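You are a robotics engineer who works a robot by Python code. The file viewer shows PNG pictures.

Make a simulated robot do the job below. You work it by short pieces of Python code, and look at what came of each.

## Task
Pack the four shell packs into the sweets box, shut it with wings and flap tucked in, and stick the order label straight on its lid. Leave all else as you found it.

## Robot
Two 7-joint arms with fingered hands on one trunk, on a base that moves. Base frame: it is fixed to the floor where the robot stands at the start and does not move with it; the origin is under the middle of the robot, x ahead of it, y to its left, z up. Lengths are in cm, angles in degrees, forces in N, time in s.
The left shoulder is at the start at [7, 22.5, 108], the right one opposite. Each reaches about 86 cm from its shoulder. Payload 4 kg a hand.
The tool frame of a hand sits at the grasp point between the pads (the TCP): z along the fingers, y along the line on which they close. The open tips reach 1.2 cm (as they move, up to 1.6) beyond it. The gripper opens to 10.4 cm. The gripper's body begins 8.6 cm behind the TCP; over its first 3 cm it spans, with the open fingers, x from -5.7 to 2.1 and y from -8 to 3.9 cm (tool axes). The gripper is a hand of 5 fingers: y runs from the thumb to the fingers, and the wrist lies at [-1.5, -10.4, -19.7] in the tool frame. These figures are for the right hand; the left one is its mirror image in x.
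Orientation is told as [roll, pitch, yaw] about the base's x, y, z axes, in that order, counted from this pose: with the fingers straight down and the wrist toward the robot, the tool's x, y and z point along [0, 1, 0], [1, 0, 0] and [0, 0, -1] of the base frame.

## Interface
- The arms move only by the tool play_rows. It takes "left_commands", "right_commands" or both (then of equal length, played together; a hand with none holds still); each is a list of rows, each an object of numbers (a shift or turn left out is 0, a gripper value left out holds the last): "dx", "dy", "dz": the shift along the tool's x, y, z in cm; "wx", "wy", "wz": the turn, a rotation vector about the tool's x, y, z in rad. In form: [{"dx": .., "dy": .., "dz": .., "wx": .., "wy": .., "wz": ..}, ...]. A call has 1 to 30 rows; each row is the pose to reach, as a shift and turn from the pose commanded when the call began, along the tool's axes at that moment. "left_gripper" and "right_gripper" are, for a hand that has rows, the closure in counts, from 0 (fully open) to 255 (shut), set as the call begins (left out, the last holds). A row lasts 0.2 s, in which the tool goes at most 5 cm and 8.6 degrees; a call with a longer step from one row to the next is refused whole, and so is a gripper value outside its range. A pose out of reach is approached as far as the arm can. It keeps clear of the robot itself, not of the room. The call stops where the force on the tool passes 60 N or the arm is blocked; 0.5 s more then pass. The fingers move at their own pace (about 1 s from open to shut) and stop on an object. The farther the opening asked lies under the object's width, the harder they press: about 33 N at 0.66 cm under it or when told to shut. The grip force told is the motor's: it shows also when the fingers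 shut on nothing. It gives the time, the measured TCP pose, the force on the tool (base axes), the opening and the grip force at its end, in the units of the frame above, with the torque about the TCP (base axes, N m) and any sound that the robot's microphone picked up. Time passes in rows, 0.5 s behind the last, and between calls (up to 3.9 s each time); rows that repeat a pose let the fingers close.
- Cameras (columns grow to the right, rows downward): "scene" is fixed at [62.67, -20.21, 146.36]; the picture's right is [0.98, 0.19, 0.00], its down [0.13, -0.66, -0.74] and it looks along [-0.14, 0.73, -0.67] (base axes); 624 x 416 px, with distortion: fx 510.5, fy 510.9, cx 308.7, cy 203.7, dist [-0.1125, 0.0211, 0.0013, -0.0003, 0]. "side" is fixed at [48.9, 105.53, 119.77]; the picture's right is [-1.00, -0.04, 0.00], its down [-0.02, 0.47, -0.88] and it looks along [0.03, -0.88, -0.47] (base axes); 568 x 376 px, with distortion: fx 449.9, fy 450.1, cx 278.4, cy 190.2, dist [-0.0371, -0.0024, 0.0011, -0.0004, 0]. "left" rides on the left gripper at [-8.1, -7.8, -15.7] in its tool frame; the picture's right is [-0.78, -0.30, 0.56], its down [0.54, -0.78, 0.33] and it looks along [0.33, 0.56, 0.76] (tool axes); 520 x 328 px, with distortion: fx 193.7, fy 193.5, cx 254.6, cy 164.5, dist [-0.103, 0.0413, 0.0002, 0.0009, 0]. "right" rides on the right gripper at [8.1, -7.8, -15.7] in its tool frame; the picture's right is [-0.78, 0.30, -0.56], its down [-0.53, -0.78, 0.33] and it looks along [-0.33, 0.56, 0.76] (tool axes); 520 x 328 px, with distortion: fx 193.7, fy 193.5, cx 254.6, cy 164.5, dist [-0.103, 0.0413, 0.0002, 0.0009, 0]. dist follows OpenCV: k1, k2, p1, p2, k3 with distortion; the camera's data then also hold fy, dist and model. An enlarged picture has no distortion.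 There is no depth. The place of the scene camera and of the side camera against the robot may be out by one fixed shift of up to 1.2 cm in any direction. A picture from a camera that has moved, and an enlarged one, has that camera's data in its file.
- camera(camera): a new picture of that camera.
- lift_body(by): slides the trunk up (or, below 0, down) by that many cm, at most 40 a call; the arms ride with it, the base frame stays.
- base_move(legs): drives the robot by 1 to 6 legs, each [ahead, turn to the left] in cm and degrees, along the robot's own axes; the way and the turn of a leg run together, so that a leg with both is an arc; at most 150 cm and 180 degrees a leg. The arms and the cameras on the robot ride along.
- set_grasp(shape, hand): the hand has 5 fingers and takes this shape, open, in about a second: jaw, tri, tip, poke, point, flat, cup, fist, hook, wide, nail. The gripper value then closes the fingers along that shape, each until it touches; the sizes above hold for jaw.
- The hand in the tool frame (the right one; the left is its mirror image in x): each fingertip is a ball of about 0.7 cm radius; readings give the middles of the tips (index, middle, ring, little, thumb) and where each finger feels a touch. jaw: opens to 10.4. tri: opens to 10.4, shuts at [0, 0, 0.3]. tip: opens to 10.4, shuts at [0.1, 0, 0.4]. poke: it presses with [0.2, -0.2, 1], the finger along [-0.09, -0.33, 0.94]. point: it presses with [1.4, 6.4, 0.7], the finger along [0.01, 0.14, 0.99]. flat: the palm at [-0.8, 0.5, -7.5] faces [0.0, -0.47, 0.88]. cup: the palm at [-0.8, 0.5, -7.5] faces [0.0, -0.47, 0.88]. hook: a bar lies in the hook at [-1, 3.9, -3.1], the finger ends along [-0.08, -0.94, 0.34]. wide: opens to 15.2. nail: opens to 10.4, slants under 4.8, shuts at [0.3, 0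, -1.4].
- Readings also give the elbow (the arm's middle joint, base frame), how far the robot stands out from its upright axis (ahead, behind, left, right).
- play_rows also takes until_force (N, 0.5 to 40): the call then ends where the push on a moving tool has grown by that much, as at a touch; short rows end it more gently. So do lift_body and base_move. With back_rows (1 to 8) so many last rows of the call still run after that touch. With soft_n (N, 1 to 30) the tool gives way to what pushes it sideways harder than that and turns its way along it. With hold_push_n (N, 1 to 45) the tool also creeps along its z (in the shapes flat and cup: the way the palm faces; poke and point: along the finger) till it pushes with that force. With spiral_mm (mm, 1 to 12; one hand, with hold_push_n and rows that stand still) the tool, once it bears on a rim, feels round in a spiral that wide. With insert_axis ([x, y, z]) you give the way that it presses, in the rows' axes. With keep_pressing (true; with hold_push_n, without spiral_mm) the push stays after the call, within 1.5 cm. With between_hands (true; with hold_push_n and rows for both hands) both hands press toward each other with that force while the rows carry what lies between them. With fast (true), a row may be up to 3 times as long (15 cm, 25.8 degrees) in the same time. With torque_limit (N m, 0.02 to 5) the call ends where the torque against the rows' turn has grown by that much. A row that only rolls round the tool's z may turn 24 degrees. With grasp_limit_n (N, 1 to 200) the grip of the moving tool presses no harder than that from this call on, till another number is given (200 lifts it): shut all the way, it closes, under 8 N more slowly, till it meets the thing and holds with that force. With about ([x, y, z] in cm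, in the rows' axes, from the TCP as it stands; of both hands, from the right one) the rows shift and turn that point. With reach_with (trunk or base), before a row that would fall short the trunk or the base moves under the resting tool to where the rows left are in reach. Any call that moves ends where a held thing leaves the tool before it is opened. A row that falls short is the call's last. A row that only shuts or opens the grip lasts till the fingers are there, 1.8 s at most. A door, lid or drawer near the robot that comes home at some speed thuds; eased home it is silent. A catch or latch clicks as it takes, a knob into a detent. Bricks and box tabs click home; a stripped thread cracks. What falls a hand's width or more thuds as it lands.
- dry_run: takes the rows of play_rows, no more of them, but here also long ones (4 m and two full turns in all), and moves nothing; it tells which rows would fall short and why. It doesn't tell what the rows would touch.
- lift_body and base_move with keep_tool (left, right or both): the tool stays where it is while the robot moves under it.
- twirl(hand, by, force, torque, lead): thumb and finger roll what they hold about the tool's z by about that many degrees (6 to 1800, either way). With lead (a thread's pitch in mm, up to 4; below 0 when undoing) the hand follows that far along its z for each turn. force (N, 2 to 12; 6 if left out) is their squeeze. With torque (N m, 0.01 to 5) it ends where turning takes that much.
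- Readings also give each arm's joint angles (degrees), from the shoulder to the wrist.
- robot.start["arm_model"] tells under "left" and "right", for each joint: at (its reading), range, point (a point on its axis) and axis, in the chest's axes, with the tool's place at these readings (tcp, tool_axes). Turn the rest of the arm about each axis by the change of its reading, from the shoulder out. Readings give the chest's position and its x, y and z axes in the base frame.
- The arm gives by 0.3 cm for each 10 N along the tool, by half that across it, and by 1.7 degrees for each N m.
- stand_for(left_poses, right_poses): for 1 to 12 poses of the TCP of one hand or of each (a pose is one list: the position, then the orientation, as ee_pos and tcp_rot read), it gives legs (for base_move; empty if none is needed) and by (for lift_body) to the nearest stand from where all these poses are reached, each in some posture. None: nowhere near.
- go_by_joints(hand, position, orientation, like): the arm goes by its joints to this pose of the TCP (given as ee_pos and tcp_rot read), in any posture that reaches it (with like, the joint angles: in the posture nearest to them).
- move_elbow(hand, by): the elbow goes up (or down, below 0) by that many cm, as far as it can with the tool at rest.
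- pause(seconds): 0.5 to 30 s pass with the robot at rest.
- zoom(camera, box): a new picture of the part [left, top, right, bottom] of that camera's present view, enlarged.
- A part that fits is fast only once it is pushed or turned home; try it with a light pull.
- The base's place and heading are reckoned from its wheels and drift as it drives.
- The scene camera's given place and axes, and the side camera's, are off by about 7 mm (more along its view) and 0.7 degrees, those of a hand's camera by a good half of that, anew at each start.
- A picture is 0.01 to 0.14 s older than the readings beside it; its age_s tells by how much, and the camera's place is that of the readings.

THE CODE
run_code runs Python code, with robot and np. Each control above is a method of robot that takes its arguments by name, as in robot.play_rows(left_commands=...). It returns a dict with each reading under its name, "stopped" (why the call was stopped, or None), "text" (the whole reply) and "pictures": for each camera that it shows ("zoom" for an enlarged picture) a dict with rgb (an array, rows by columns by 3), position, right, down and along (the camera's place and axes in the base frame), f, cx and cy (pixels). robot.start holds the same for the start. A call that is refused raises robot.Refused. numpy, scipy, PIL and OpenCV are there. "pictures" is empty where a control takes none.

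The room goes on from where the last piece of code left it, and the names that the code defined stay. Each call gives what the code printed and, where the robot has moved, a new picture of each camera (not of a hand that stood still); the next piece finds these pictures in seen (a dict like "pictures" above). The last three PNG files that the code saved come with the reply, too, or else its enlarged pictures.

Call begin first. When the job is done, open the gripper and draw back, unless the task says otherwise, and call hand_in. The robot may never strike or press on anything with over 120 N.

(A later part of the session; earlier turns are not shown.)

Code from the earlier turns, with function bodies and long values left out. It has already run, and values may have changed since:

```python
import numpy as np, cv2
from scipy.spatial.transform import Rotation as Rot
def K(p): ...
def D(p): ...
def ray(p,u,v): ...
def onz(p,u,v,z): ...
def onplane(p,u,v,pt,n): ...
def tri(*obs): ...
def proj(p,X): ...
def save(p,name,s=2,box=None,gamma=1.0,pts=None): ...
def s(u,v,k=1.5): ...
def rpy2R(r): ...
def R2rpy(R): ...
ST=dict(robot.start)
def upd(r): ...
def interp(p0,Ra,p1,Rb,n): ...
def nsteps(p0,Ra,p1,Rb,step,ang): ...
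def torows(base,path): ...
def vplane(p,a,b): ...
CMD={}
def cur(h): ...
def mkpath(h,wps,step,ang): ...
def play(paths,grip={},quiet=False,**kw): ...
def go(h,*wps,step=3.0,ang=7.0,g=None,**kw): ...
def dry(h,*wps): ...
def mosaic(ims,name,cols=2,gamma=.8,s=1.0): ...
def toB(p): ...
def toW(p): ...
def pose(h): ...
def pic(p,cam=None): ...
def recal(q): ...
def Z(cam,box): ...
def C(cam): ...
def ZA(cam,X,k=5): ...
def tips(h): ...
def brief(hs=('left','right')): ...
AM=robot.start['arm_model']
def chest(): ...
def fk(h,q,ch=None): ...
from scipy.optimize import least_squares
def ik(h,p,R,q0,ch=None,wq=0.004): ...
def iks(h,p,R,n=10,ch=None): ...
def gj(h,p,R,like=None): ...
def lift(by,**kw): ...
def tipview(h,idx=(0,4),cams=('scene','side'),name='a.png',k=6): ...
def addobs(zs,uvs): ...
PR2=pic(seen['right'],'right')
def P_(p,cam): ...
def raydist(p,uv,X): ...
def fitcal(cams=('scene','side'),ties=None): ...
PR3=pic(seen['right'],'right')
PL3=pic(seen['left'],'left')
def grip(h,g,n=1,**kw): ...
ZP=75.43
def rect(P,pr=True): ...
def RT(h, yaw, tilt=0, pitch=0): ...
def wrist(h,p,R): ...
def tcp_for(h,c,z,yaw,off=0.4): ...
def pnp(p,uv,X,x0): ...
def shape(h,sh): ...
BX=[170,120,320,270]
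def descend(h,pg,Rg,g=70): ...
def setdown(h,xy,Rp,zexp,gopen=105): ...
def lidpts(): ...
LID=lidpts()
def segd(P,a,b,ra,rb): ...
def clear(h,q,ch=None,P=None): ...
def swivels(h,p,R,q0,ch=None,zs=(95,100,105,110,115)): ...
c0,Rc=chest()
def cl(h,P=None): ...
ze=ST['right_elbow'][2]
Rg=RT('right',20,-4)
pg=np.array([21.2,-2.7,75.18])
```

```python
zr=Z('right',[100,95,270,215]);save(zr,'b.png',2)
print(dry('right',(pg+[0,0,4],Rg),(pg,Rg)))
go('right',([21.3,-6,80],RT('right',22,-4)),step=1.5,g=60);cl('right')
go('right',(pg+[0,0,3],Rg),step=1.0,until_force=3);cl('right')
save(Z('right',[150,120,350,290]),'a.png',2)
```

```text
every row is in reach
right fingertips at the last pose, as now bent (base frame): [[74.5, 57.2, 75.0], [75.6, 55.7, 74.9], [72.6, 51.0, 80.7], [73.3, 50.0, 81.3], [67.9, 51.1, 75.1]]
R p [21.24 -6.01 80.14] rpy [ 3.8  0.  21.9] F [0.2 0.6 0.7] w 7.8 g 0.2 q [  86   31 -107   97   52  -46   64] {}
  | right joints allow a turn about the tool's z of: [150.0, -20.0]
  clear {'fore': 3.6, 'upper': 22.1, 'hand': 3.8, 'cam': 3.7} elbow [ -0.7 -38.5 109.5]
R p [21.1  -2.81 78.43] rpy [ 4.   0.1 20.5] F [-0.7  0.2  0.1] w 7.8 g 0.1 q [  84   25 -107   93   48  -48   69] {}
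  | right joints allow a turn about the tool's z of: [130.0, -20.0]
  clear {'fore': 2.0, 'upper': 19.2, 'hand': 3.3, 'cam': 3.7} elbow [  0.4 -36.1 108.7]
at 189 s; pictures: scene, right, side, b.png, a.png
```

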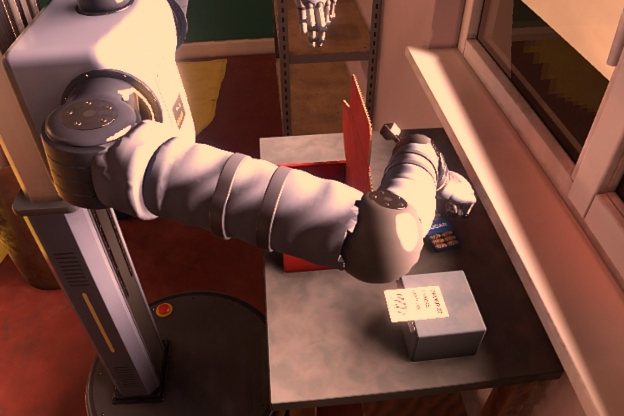

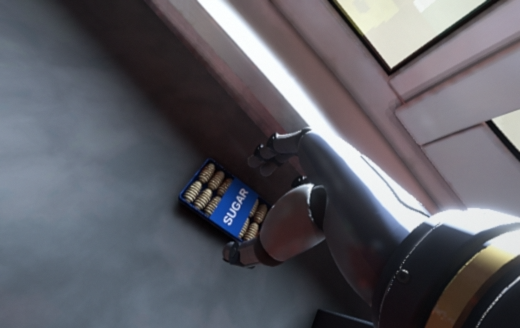

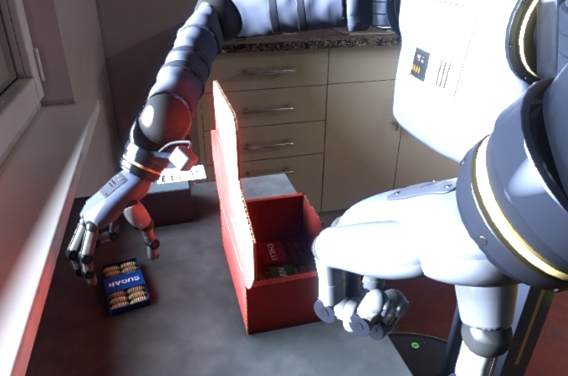

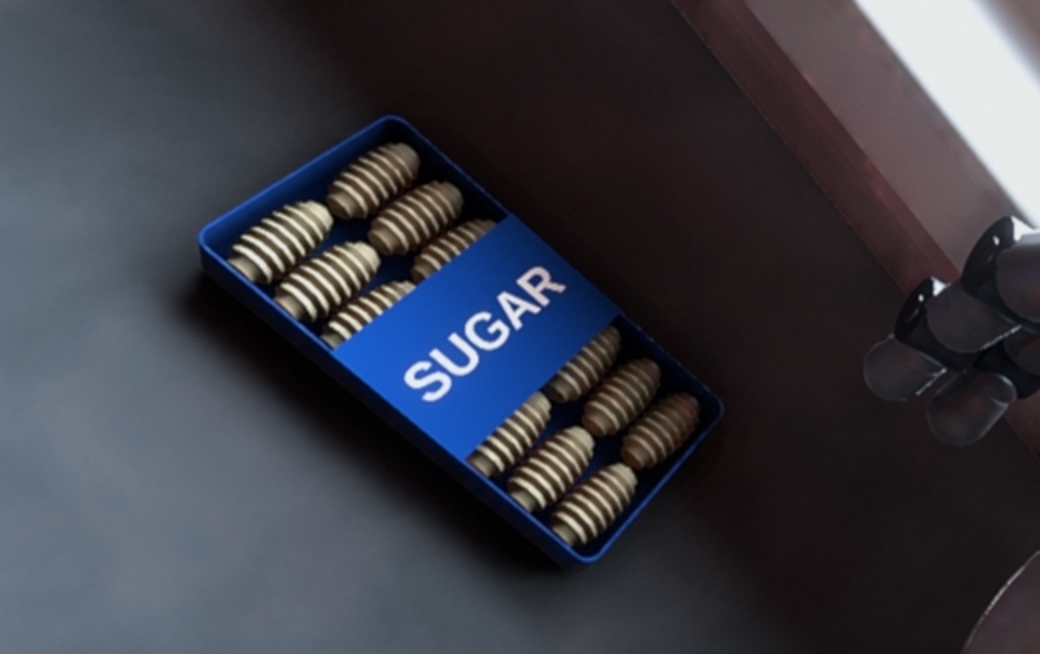

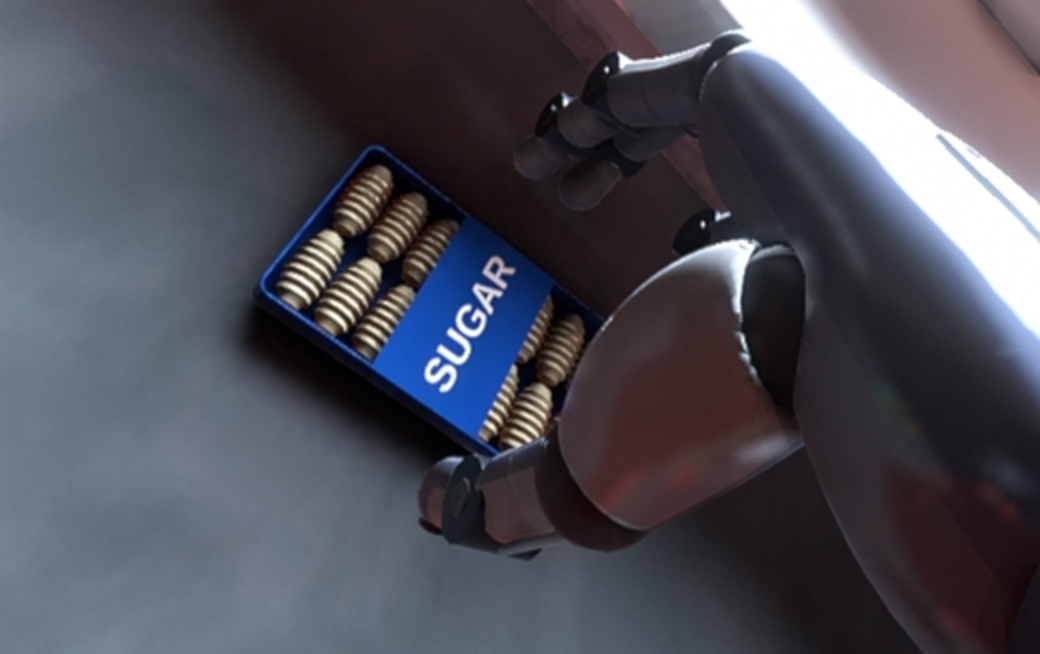

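```python
print(rect([onz(zr,*s(u,v,2),ZP) for u,v in [(195,238),(394,109),(728,408),(590,568)]]))
go('right',(pg+[0,0,.6],Rg),step=0.5,until_force=4);cl('right')
go('right',(pg-[0,0,.5],Rg),step=0.1,until_force=2.5);cl('right')
assert pose('right')[0][2]<75.5
grip('right',255,n=7,grasp_limit_n=12)
pg=cur('right')[0]
r=go('right',(pg+[0,0,.8],Rg),step=0.3)
if not r['stopped']: r=go('right',([21,-10,76],RT('right',32,-4)),step=0.8,ang=3);cl('right')
zz=Z('right',BX);save(zz,'a.png',2)
```

```text
c [21.27 -2.7 ] len [ 5.54 10.95  5.51 10.86] long axis 101.7
(array([21.27, -2.7 ]), np.float64(101.70954574842541))
R p [21.1  -2.7  75.88] rpy [ 3.9  0.2 19.9] F [-0.7 -0.4  0.1] w 7.8 g 0.1 q [  81   24 -107   91   45  -47   70] {}
  | right joints allow a turn about the tool's z of: [130.0, -20.0]
  clear {'fore': 1.7, 'upper': 17.8, 'hand': 3.4, 'cam': 3.9} elbow [  0.2 -35.2 106.8]
R p [21.13 -2.88 75.32] rpy [ 3.9 -0.1 19.8] F [-0.3  0.7  0.7] w 7.83 g 0.1 q [  80   24 -107   91   44  -46   71] {'right_touch': [None, [-1.3, 4.81, 1.23], None, None, None]}
STOPPED stopped in row 10 (right hand): the force on the tool changed by as much as was asked; the commanded pose now lies on the row's line, as far along as the tool got
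  | right joints allow a turn about the tool's z of: [130.0, -20.0]
  | stopped in row 10 (right hand): the force on the tool changed by as much as was asked; the commanded pose now lies on the row's line, as far along as the tool got
  clear {'fore': 1.2, 'upper': 17.6, 'hand': 3.2, 'cam': 3.6} elbow [  0.2 -35.2 106.4]
R p [21.14 -2.88 75.3 ] rpy [ 3.9  0.  19.8] F [0.5 0.5 1.2] w 5.03 g 12.0 q [  80   24 -107   90   44  -46   71] {'right_touch': [[1.06, 2.78, 0.36], [-0.73, 2.68, 0.51], None, None, [-0.15, -2.88, 0.37]]}
  | right joints allow a turn about the tool's z of: [130.0, -20.0]
R p [21.12 -2.76 76.1 ] rpy [ 4.   0.2 20.6] F [ 0.6 -1.   0.5] w 5.05 g 12.3 q [  81   24 -107   91   46  -46   70] {'right_touch': [[0.88, 2.74, 0.4], [-0.86, 2.59, 0.34], None, None, [-0.1, -2.84, 0.34]]}
  | right joints allow a turn about the tool's z of: [130.0, -20.0]
R p [20.97 -9.96 76.05] rpy [ 4.2  0.  32.1] F [ 0.2  0.2 -0.5] w 5.03 g 12.2 q [  85   35 -113   92   59  -32   46] {'right_touch': [[0.91, 2.8, 0.41], [-0.8, 2.61, 0.4], None, None, [-0.09, -2.84, 0.39]]}
  | right joints allow a turn about the tool's z of: [170.0, -10.0]
  clear {'fore': 4.9, 'upper': 23.8, 'hand': 5.3, 'cam': 3.2} elbow [ -2.2 -41.  109.1]
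at 198 s; pictures: scene, right, side, a.png
```

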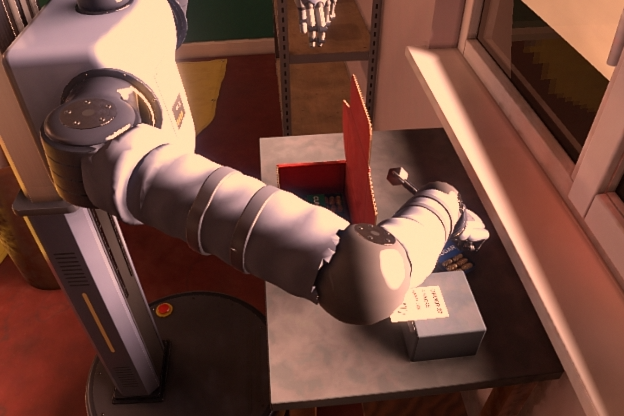

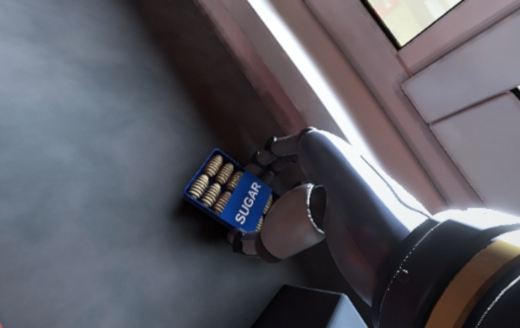

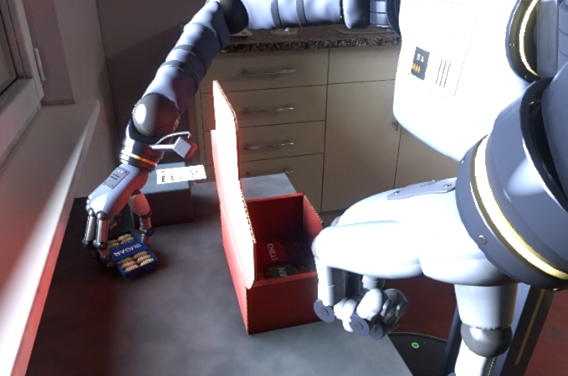

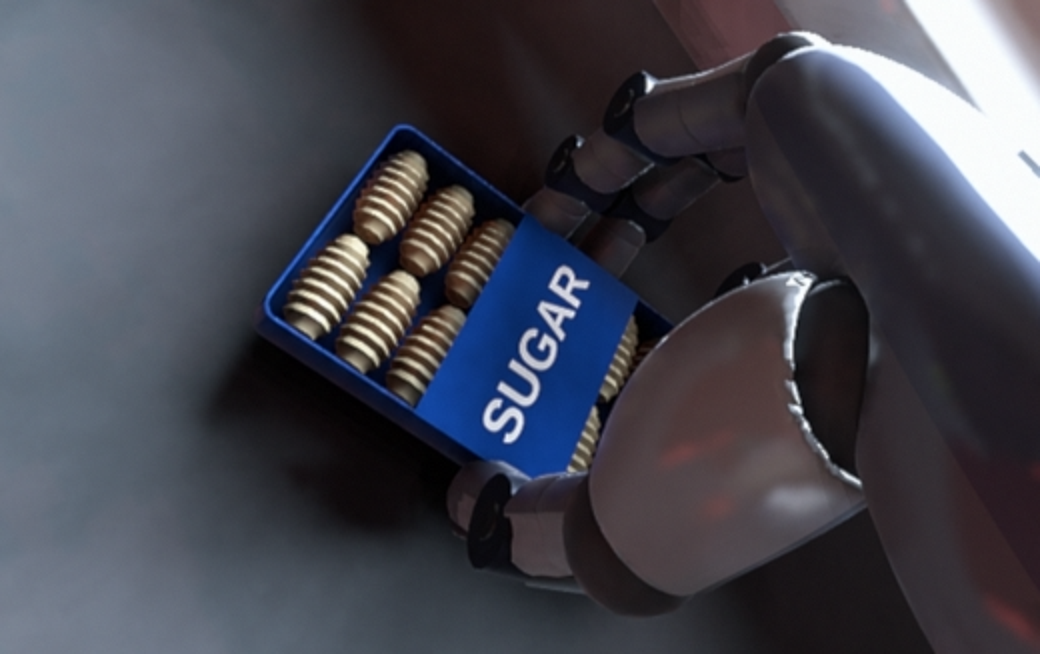

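```python
Rg=RT('right',34,-4)
go('right',([21,-10.5,75.9],Rg),step=0.5,ang=2,quiet=True)
go('right',([21,-10.5,74.8],Rg),step=0.12,until_force=2.5)
grip('right',70,n=3,quiet=True)
go('right',([21,-10.5,81],Rg),step=1,quiet=True)
zr=Z('right',[150,130,330,290]);save(zr,'a.png',2)
zsd=ZA('side',[21,-10,75.4],5);save(zsd,'b.png',2)
```

```text
R p [ 20.97 -10.37  75.2 ] rpy [ 4.3  0.  34.1] F [ 0.5 -0.4  1.1] w 5.06 g 11.7 q [  84   35 -114   91   62  -30   42] {'right_touch': [[0.83, 2.79, 0.35], [-0.89, 2.72, 0.48], None, None, [-0.14, -2.91, 0.3]]}
STOPPED stopped in row 9 (right hand): the force on the tool changed by as much as was asked; the commanded pose now lies on the row's line, as far along as the tool got
  | right joints allow a turn about the tool's z of: [170.0, 0.0]
  | stopped in row 9 (right hand): the force on the tool changed by as much as was asked; the commanded pose now lies on the row's line, as far along as the tool got
at 205 s; pictures: scene, right, side, a.png, b.png
```

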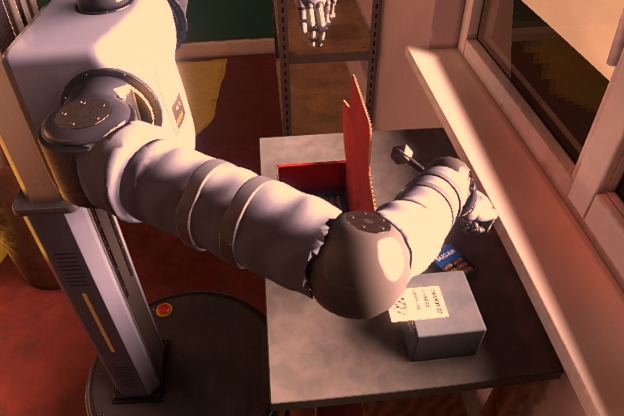

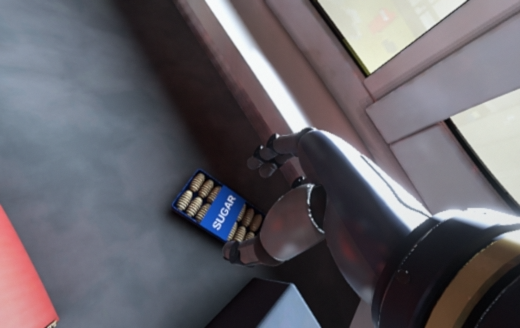

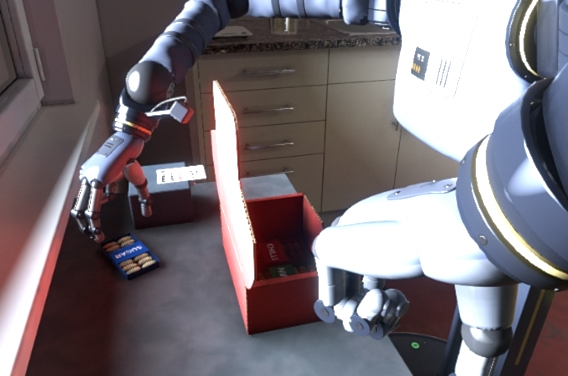

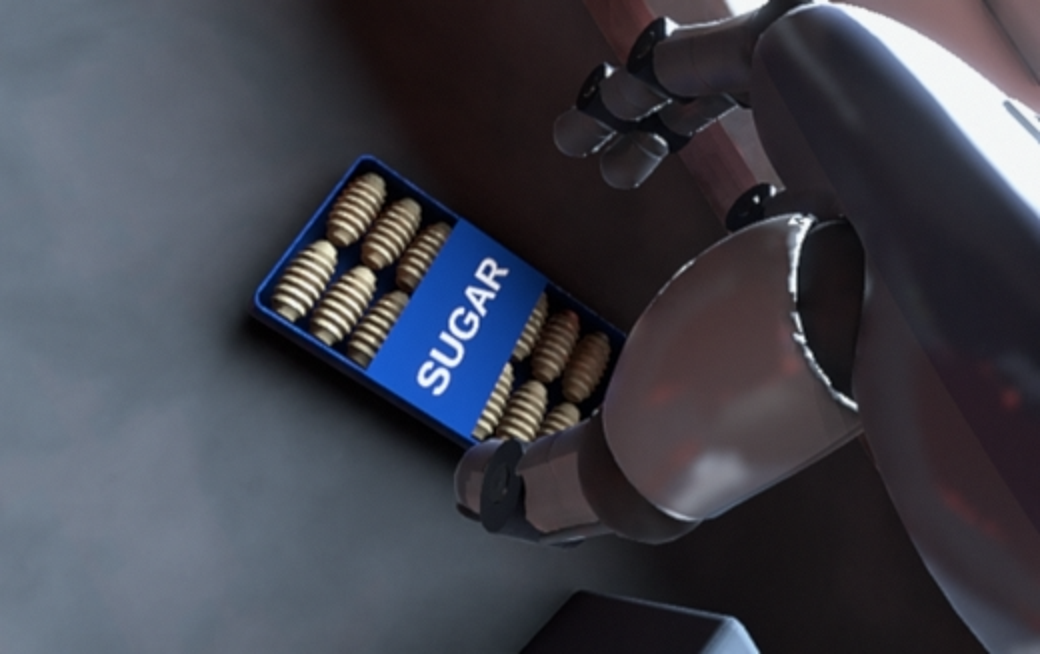

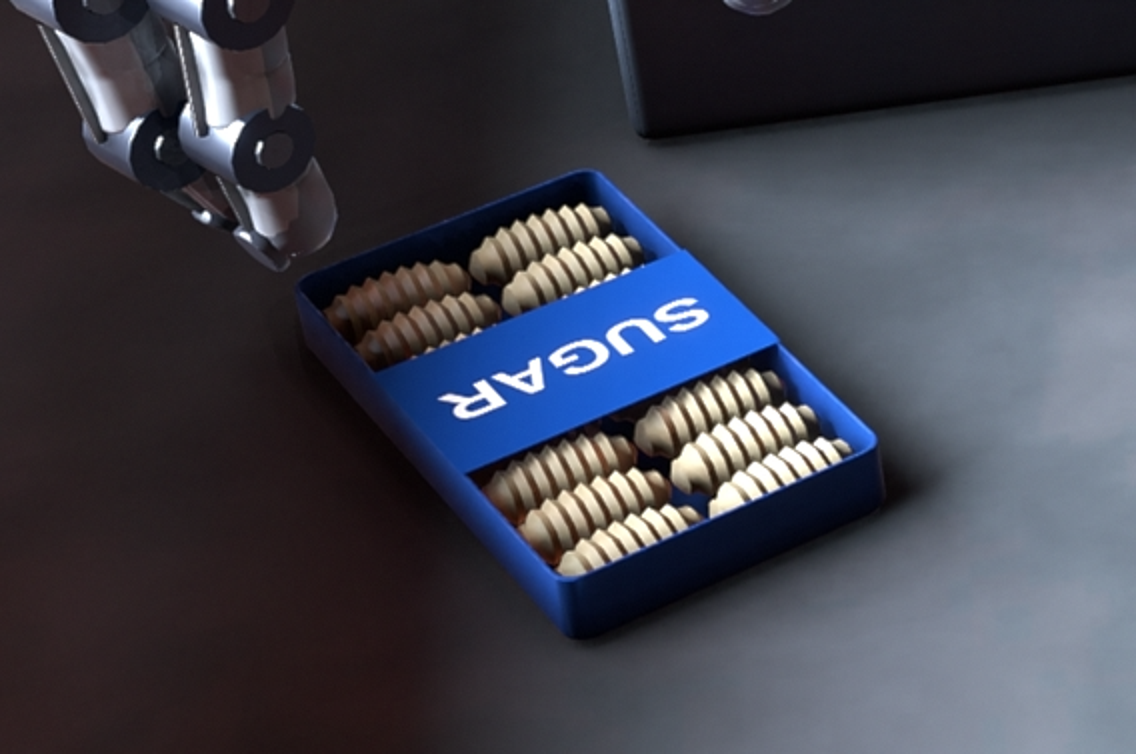

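```python
c_,a_=rect([onz(zsd,*s(u,v,2),ZP) for u,v in [(292,280),(592,163),(884,445),(567,590)]])
c2,a2=rect([onz(zr,*s(u,v,2),ZP) for u,v in [(366,371),(461,217),(548,279),(474,437)]])
cc=(c_+c2)/2;Rg=RT('right',a_-90);pg=np.array([*cc,75.15])
go('right',(pg+[0,0,5],Rg),quiet=True)
ok=descend('right',pg,Rg);cl('right');assert ok
grip('right',255,n=7,grasp_limit_n=12)
pg=cur('right')[0]
r=go('right',(pg+[0,0,1.],Rg),step=0.3)
way=[(pg+[0,0,10],Rg),([20,-25,85.5],RT('right',45)),([6,-27,85.5],RT('right',85)),([-3.2,-23,85.5],RT('right',90.5)),([-3,-3.2,85.3],RT('right',90.5)),([-2.1,-3.2,77],RT('right',90.5))]
print(dry('right',*way))
save(Z('right',BX),'a.png',2)
```

```text
c [ 20.86 -10.27] len [ 5.51 11.05  5.52 11.12] long axis 116.6
c [ 20.95 -10.14] len [5.52 3.57 5.46 3.7 ] long axis 28.2
R p [ 21.07 -10.19  77.55] rpy [-0.2  0.4 26.8] F [-0.2 -0.2 -0.9] w 7.61 g 0.1 q [  86   35 -112   97   50  -41   57] {}
  | right joints allow a turn about the tool's z of: [170.0, -20.0]
R p [ 20.88 -10.12  75.22] rpy [-0.4  0.2 26.9] F [-0.2 -0.9  1. ] w 7.61 g 0.0 q [  83   34 -112   94   46  -39   59] {'right_touch': [None, [-1.11, 4.49, 1.19], None, None, None]}
STOPPED stopped in row 9 (right hand): the force on the tool changed by as much as was asked; the commanded pose now lies on the row's line, as far along as the tool got
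  | right joints allow a turn about the tool's z of: [160.0, -20.0]
  | stopped in row 9 (right hand): the force on the tool changed by as much as was asked; the commanded pose now lies on the row's line, as far along as the tool got
  clear {'fore': 2.9, 'upper': 23.0, 'hand': 3.4, 'cam': 2.6} elbow [ -2.1 -40.2 108.5]
R p [ 20.9  -10.1   75.21] rpy [-0.3  0.1 26.9] F [-0.5  0.2 -0.3] w 4.94 g 11.9 q [  83   34 -112   94   46  -39   59] {'right_touch': [[0.91, 2.73, 0.41], [-0.77, 2.72, 0.35], None, None, [0.02, -2.85, 0.35]]}
  | right joints allow a turn about the tool's z of: [160.0, -20.0]
R p [ 20.99 -10.28  76.21] rpy [ 0.1  0.  26.3] F [-0.  -0.7 -0.5] w 4.94 g 11.6 q [  83   34 -111   95   47  -40   59] {'right_touch': [[0.94, 2.72, 0.38], [-0.85, 2.64, 0.43], None, None, [-0.09, -2.91, 0.37]]}
  | right joints allow a turn about the tool's z of: [170.0, -20.0]
every row is in reach
right fingertips at the last pose, as now bent (base frame): [[47.7, 49.4, 76.6], [49.3, 49.9, 76.6], [52.0, 47.0, 83.6], [53.2, 47.1, 84.1], [50.4, 43.4, 76.7]]
at 214 s; pictures: scene, right, side, a.png
```

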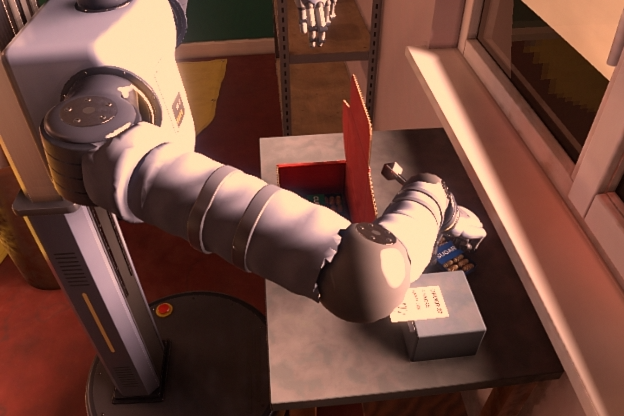

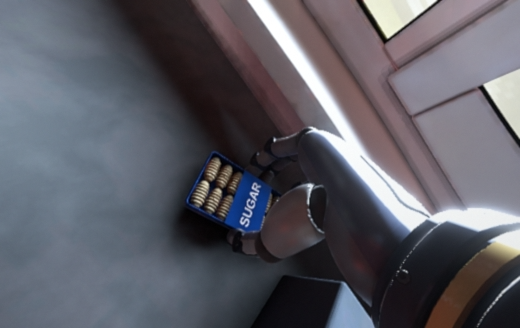

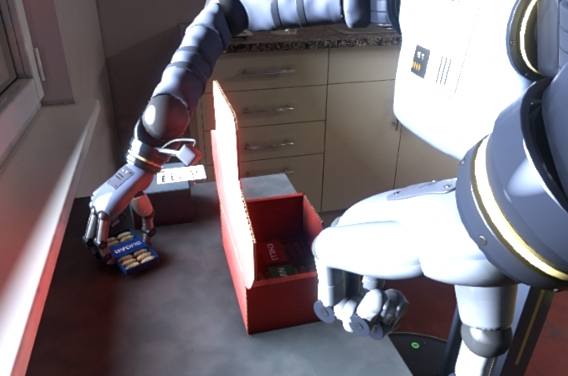

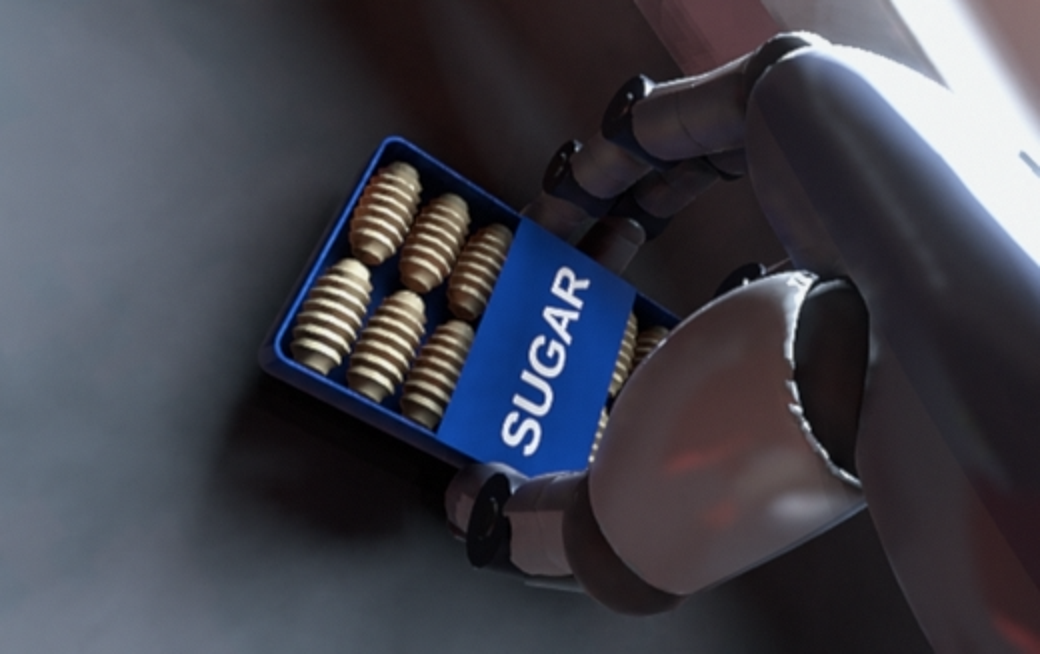

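```python
Rp=RT('right',90.5)
r=go('right',(pg+[0.3,-0.5,10],Rg),step=0.8);cl('right')
if not r['stopped']: r=go('right',([21,-18,85.5],RT('right',30)),([20,-26,85.5],RT('right',45)),step=1.2,ang=3,quiet=True);cl('right')
if not r['stopped']: r=go('right',([6,-27,85.5],RT('right',85)),([-3.2,-24,85.5],Rp),step=1.2,ang=3);cl('right')
if not r['stopped']: r=go('right',([-3,-3.2,85.3],Rp),([-2.1,-3.3,85.3],Rp),step=1.2);cl('right')
if not r['stopped']: r=go('right',([-2.1,-3.3,79],Rp),step=0.6,until_force=3)
zr=Z('right',[130,100,350,290]);save(zr,'b.png',2,gamma=.6)
```

```text
R p [ 21.1  -10.78  85.35] rpy [ 0.1  0.  26.4] F [-0.   0.3 -0.9] w 4.96 g 12.2 q [  94   38 -109  101   60  -46   52] {'right_touch': [[0.87, 2.67, 0.47], [-0.81, 2.74, 0.35], None, None, [-0.01, -2.93, 0.35]]}
  | right joints allow a turn about the tool's z of: [160.0, -170.0]
  clear {'fore': 6.7, 'upper': 27.1, 'hand': 6.6, 'cam': 3.0} elbow [ -2.9 -42.3 114.3]
  clear {'fore': 19.2, 'upper': 32.5, 'hand': 14.9, 'cam': 10.0} elbow [-11.6 -50.8 113.5]
R p [ -3.37 -24.16  85.44] rpy [-0.2 -0.2 90.2] F [-0.6 -0.   0.1] w 4.84 g 11.5 q [  85   82 -102  128  110  -52  -56] {'right_touch': [[0.77, 2.61, 0.38], [-0.75, 2.72, 0.44], None, None, [-0.05, -2.93, 0.29]]}
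  | right joints allow a turn about the tool's z of: [40.0, -170.0]
  clear {'fore': 18.3, 'upper': 33.4, 'hand': 6.0, 'cam': 20.6} elbow [-23.6 -55.7 112.2]
R p [-2.04 -3.52 85.29] rpy [ 0.2 -0.3 90.4] F [ 0.1  0.5 -0.2] w 4.84 g 11.7 q [  90   42 -106  128   84  -40   -6] {'right_touch': [[0.94, 2.66, 0.39], [-0.92, 2.57, 0.4], None, None, [0.04, -2.88, 0.34]]}
  | right joints allow a turn about the tool's z of: [140.0, -190.0]
  clear {'fore': 3.1, 'upper': 27.5, 'hand': 0.6, 'cam': 11.9} elbow [ -4.2 -44.  112. ]
R p [-2.06 -3.3  78.97] rpy [ 0.2 -0.3 90.4] F [ 0.6  0.2 -0.8] w 4.84 g 12.0 q [  82   40 -110  123   74  -35   -5] {'right_touch': [[0.92, 2.6, 0.39], [-0.88, 2.56, 0.35], None, None, [0.03, -2.88, 0.37]]}
  | right joints allow a turn about the tool's z of: [100.0, -190.0]
at 233 s; pictures: scene, right, side, b.png
```

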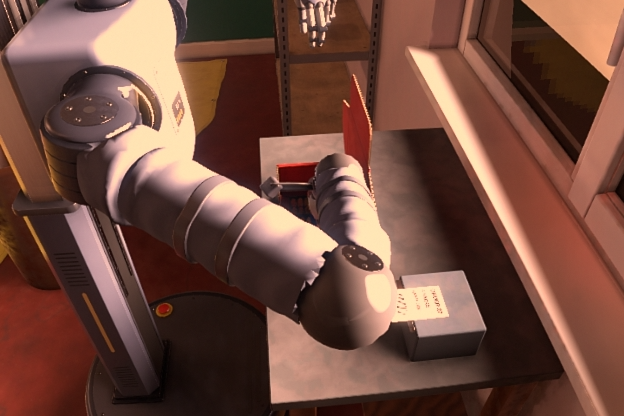

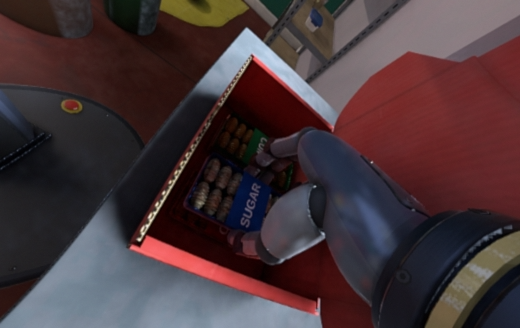

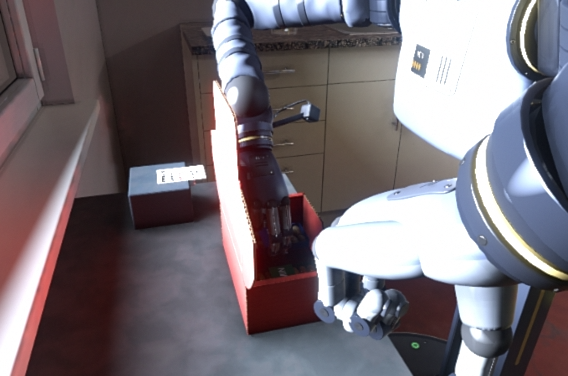

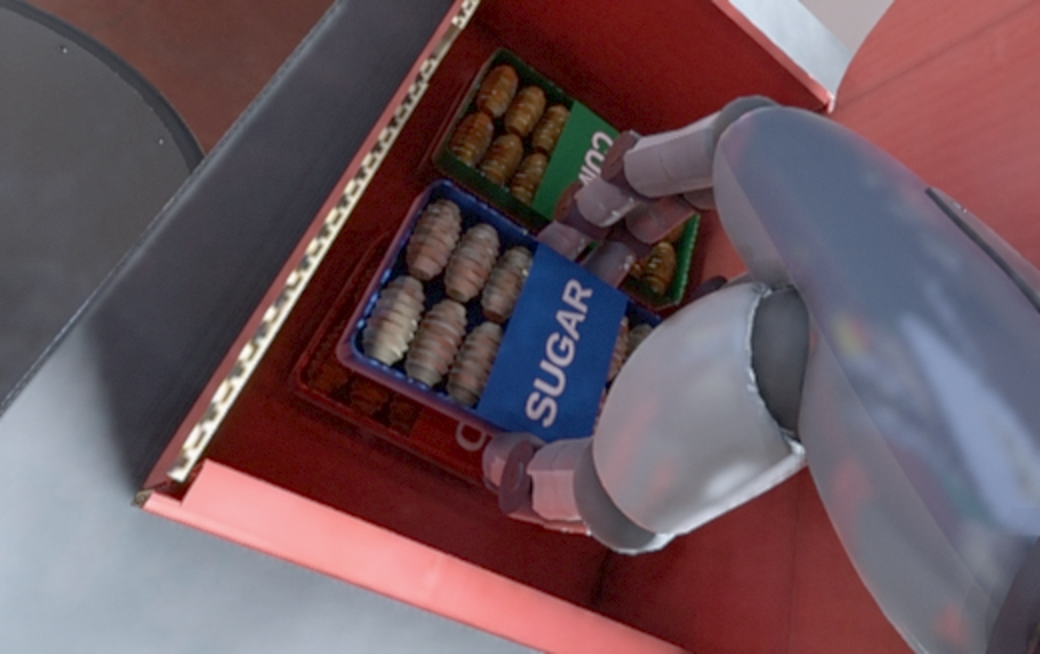

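```python
a1=onz(zr,*s(293,378,2),75.7);a2=onz(zr,*s(343,343,2),79.22);print(a1,a2)
d=np.clip((a1-a2)[:2],-.3,.3);xy=pose('right')[0][:2]+d;print(xy)
ok=setdown('right',tuple(xy),Rp,76.95,gopen=104);print(ok);cl('right')
if ok:
    go('right',([-3,-3.3,88],Rp),([-4,-24,90],Rp),([-2,-40,96],RT('right',80)),step=2.5)
    r=upd(robot.base_move(legs=[[-14,0]]));CMD.clear();brief();print(chest()[0])
    save(ZA('scene',[-2,0,80],3.5),'a.png',2,gamma=.6)
```

```text
[-7.6  -6.71 75.7 ] [-7.42 -6.28 79.22]
[-2.24 -3.6 ]
R p [-2.14 -3.68 78.1 ] rpy [ 0.1 -0.2 90.4] F [-0.4  0.4 -0.8] w 4.86 g 11.9 q [  81   40 -111  123   73  -35   -6] {'right_touch': [[0.81, 2.58, 0.37], [-0.86, 2.55, 0.41], None, None, [0.02, -2.97, 0.25]]}
  | right joints allow a turn about the tool's z of: [100.0, -190.0]
R p [-2.12 -3.69 76.89] rpy [ 0.1 -0.2 90.4] F [-0.9 -0.   0.6] w 4.86 g 12.7 q [  80   40 -112  122   71  -34   -6] {'right_touch': [[0.79, 2.6, 0.4], [-0.9, 2.6, 0.38], None, None, [-0.08, -2.83, 0.34]]}
STOPPED stopped in row 14 (right hand): the force on the tool changed by as much as was asked; the commanded pose now lies on the row's line, as far along as the tool got
  | right joints allow a turn about the tool's z of: [100.0, -190.0]
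  | stopped in row 14 (right hand): the force on the tool changed by as much as was asked; the commanded pose now lies on the row's line, as far along as the tool got
R p [-2.29 -3.71 76.81] rpy [ 0.1 -0.3 90.4] F [ 0.5 -0.5 -0.1] w 6.23 g 0.0 q [  80   40 -112  122   71  -34   -6] {}
  | right joints allow a turn about the tool's z of: [100.0, -190.0]
R p [-2.52 -3.49 81.09] rpy [ 0.1 -0.3 90.4] F [ 0.4 -0.7 -0.2] w 6.23 g 0.0 q [  84   41 -109  126   75  -37   -5] {}
  | right joints allow a turn about the tool's z of: [140.0, -190.0]
True
  clear {'fore': 2.4, 'upper': 26.2, 'hand': 0.9, 'cam': 12.2} elbow [ -4.1 -43.6 109.5]
R p [ -2.18 -40.01  95.82] rpy [-0.3 -0.3 79.9] F [0.8 0.6 0.3] w 6.23 g 0.0 q [ 96  98 -89 113 126 -80 -67] {}
  | right joints allow a turn about the tool's z of: [90.0, -130.0]
L p [-14.39  37.74  98.08] rpy [  0.2   0.1 -74.8] F [0.  0.5 0.9] w 6.31 g 0.1 q [ 73  98 -66 112 127 -77 -61] {}
R p [-16.36 -40.07  95.87] rpy [-0.1 -0.1 79.6] F [-0.1  0.3 -0.1] w 6.23 g 0.0 q [ 96  98 -89 113 125 -80 -67] {}
[-50.87  -0.63 112.56]
at 246 s; pictures: scene, right, left, side, a.png
```

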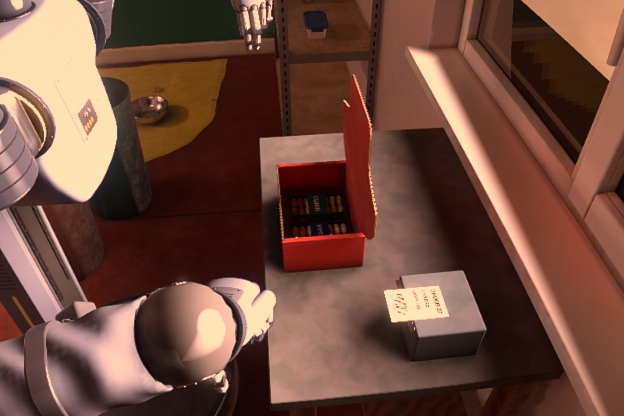

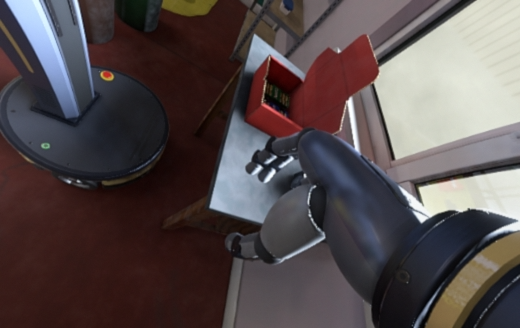

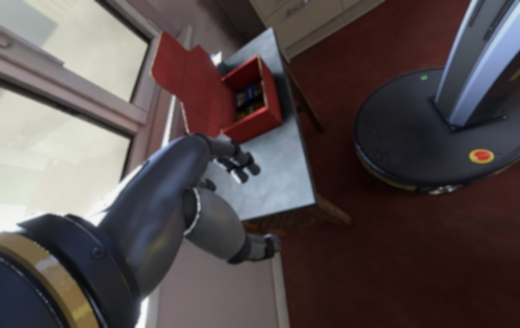

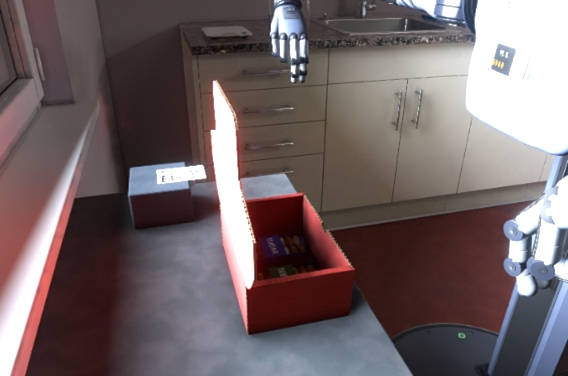

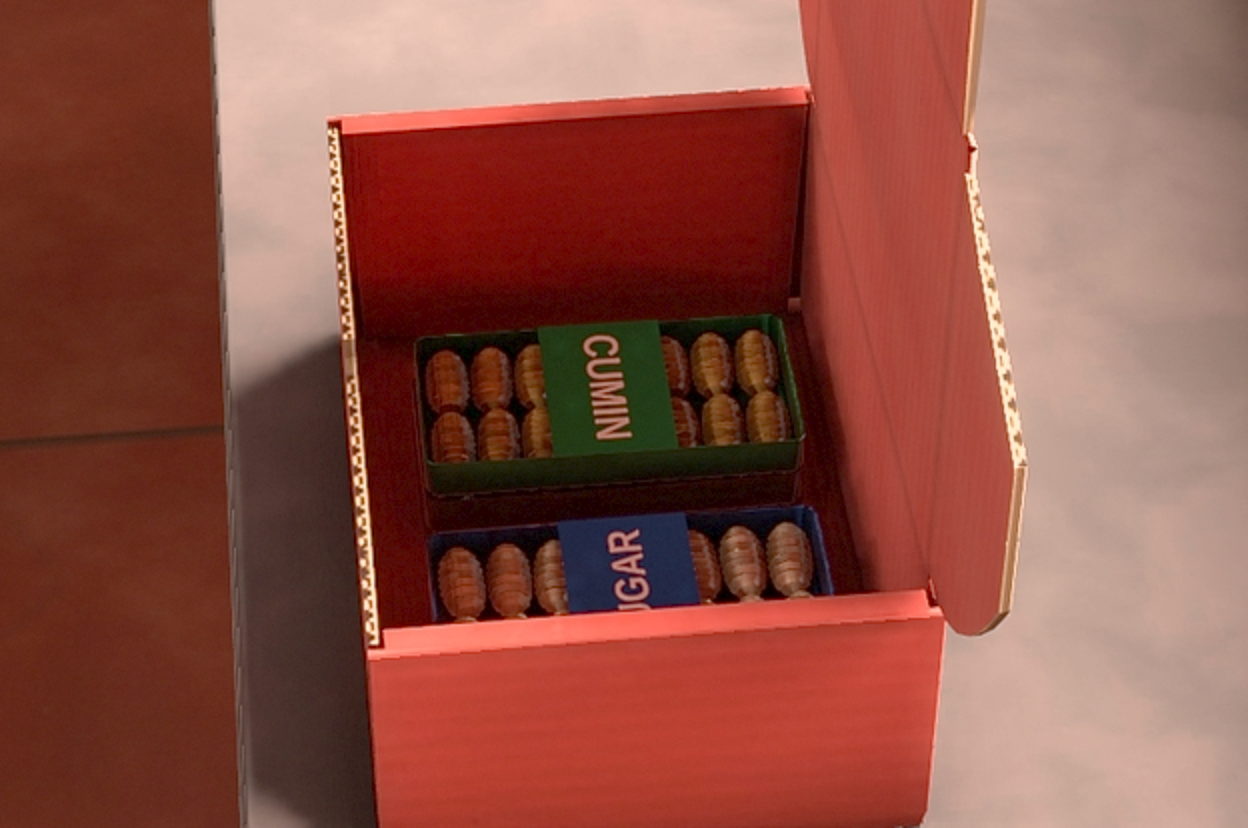

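```python
def onlid(p,u,v,k=2.4,X=4.55): return onplane(recal(p),*s(u,v,k),[X,0,0],[1,0.007,0]).round(2)
print('R wing',[onlid(PR2,u,v) for u,v in [(571,78),(635,230),(592,274),(540,275),(500,263),(478,240),(572,58)]])
print('flap',[onlid(PR3,u,v) for u,v in [(922,147),(944,275),(1060,56),(1075,57),(1166,135),(1163,158),(1130,186),(888,143),(912,148)]])
print('L wing',[onlid(PL3,u,v) for u,v in [(530,162),(497,293),(545,322),(600,318),(645,283),(530,150)]])
shape('right','poke');shape('left','poke')
print(ST['right_fingertips'],ST['right_width']);print(ST['left_fingertips'])
def RZY(z,y):
    z=np.array(z,float);z/=np.linalg.norm(z);y=np.array(y,float);y-=z*(y@z);y/=np.linalg.norm(y);return np.c_[np.cross(y,z),y,z]
def mir(p,R=None):
    M=np.diag([1,-1,1.]);p2=np.array(p,float)*[1,-1,1]+[0,2*YC,0]
    return p2 if R is None else (p2,M@R@np.diag([-1,1,1.]))
YC=0.24
for z,y in [([0,1,-.5],[1,0,0]),([0.3,1,-.6],[1,0,.3]),([1,1,-.6],[1,-1,0.3]),([0,1,-1],[1,.3,.3])]:
    R=RZY(z,y);print(z,y,'wrist',wrist('right',[3,-14,90],R).round(1));iks('right',[3,-14,90],R,8)
```

```text
R wing [array([ 4.62, -9.52, 95.77]), array([  4.67, -16.45,  93.24]), array([  4.67, -16.48,  89.09]), array([  4.65, -14.24,  85.7 ]), array([  4.63, -11.72,  83.51]), array([ 4.62, -9.64, 83.31]), array([ 4.61, -9.08, 96.43])]
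flap [array([ 4.48,  9.43, 95.93]), array([ 4.61, -9.21, 96.48]), array([  4.49,   8.51, 103.3 ]), array([  4.5 ,   6.73, 103.61]), array([  4.6 ,  -6.97, 103.64]), array([  4.61,  -8.46, 103.27]), array([  4.61,  -9.27, 102.43]), array([ 4.44, 16.23, 93.26]), array([ 4.48, 10.71, 95.24])]
L wing [array([ 4.48, 10.59, 95.77]), array([ 4.43, 17.58, 93.12]), array([ 4.43, 17.4 , 88.99]), array([ 4.45, 14.94, 85.02]), array([ 4.47, 10.74, 83.02]), array([ 4.48, 10.11, 96.15])]
[[0.15, -0.1, 0.32], [-0.97, -0.4, -4.73], [-2.5, -0.8, -5.48], [-3.63, -0.92, -6.26], [0.59, -0.37, -4.08]] 0.0
[[-0.23, 0.3, 0.4], [0.9, -0.41, -4.51], [2.46, -0.74, -4.94], [3.81, -0.8, -5.72], [-0.98, -0.03, -3.88]]
[0, 1, -0.5] [1, 0, 0] wrist [ -7.4 -32.3  97.5]
   right [  37   59  -50  108  -91   23 -133] margin 36 elbow [-32. -51.  99.]
   right [ 15  27  -6 108  71 -60  37] margin 36 elbow [-35. -38.  84.]
   right [  86   63 -112  108   49    4  102] margin 35 elbow [-28. -52. 110.]
   right [110 -18 147 108 -49 -93 -77] margin 0 elbow [-14. -14. 122.]
   right [110 -18 147 108 131  93 103] margin 0 elbow [-14. -14. 122.]
[0.3, 1, -0.6] [1, 0, 0.3] wrist [-11.3 -30.4  95.1]
   right [  18   52  -33  115 -128   18 -125] margin 29 elbow [-36. -49.  93.]
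   right [  7  32 -10 115  63 -38  29] margin 29 elbow [-39. -40.  85.]
   right [ 24  57 -42 115  40 -13  72] margin 29 elbow [-35. -50.  95.]
   right [  88   62 -122  115  -60  -25 -166] margin 6 elbow [-27. -52. 111.]
   right [106 -23 147 115 151 102  85] margin 0 elbow [-14. -12. 120.]
   right [ 106  -23  147  115  -29 -102  -95] margin 0 elbow [-14. -12. 120.]
[1, 1, -0.6] [1, -1, 0.3] wrist [-17.8 -20.8  94.5]
   right [ -1  19 -18 127  -8 -46  93] margin 17 elbow [-43. -34.  81.]
   right [ 12  40 -37 127 -19 -52 126] margin 17 elbow [-38. -44.  87.]
   right [  92   46 -132  127  -22  -75 -172] margin 0 elbow [-21. -46. 112.]
   right [  -4  -23    7  127 -164   49 -149] margin 0 elbow [-44. -11.  82.]
[0, 1, -1] [1, 0.3, 0.3] wrist [ -6.  -31.8 100.1]
   right [ 21  33 -13 108  74 -59  13] margin 36 elbow [-33. -41.  87.]
   right [  97   60 -122  108   20    5  108] margin 25 elbow [-26. -51. 114.]
   right [ 103   57 -130  108 -128   -8 -101] margin 17 elbow [-26. -50. 116.]
   right [  38   56  -45  108  -92   33 -161] margin 11 elbow [-31. -50.  98.]
   right [ 114  -19  147  108  -54  -90 -103] margin 0 elbow [-15. -14. 124.]
   right [114 -19 147 108 126  90  77] margin 0 elbow [-15. -14. 124.]
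at 249 s; pictures: scene, right, left, side
```

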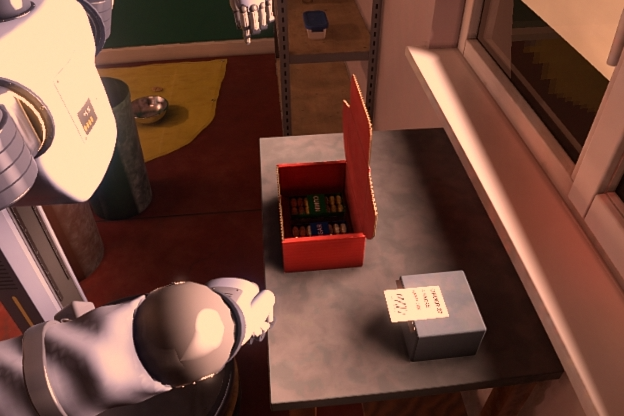

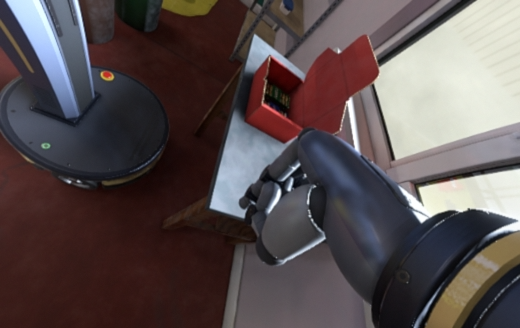

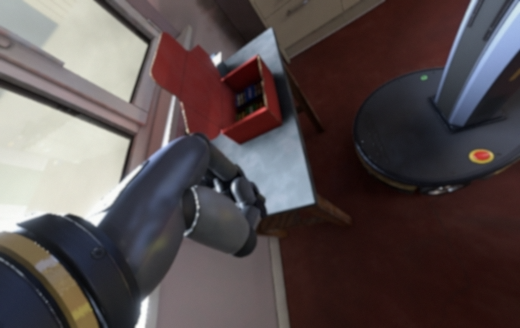

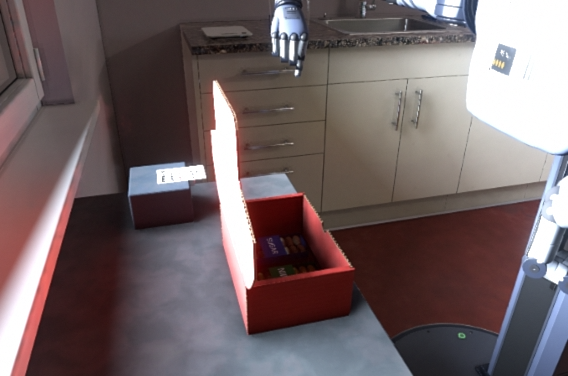

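```python
YC=0.3
TIP=np.array([0.15,-0.1,0.35])
def RW(phi,el=30,roll=0):
    z=np.array([np.cos(np.radians(phi))*np.cos(np.radians(el)),np.sin(np.radians(phi))*np.cos(np.radians(el)),-np.sin(np.radians(el))])
    y=np.array([np.sin(np.radians(phi)),-np.cos(np.radians(phi)),0])
    return RZY(z,y)@Rot.from_euler('z',roll,degrees=True).as_matrix()
def at(h,tip,R):
    t=np.array(ST[h+'_fingertips'][0]);return (np.array(tip,float)-R@t,R)
R=RW(90);p=np.array([-6,-28,96.])
q,e,m=ik('right',p,R,np.array([15,35,-10,110,71,-60,30.]));print(q,e,m,fk('right',q)[2][3])
gj('right',p,R,q)
go('right',at('right',[6.8,-21,91],R),step=2.5);cl('right')
cal5=tipview('right',idx=(0,),name='a.png')
save(C('right'),'b.png',2.4)
```

```text
[ -5.74  50.42  19.76 117.58  97.81 -62.28  31.31] 0.00023494927391897277 26.41729892061943 [-44.62 -49.15  91.89]
R p [ -6.04 -28.07  96.1 ] rpy [60.1  0.1  0.2] F [-0.5 -0.  -0.4] w 0.0 g 0.1 q [-14  64  17 117 108 -48  27] {}
R p [  6.92 -21.31  90.81] rpy [60.1  0.1  0.3] F [-0.4  0.4  0. ] w 0.0 g 0.1 q [ 26  48 -21  96  92 -48  29] {}
  | right joints allow a turn about the tool's z of: [160.0, -110.0]
  clear {'fore': 20.4, 'upper': 41.9, 'hand': 7.8, 'cam': 16.7} elbow [-32.8 -47.5  93.1]
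scene 0 [308.  205.6]
side 0 [284.  188.1]
at 255 s; pictures: scene, right, side, a.png, b.png
```

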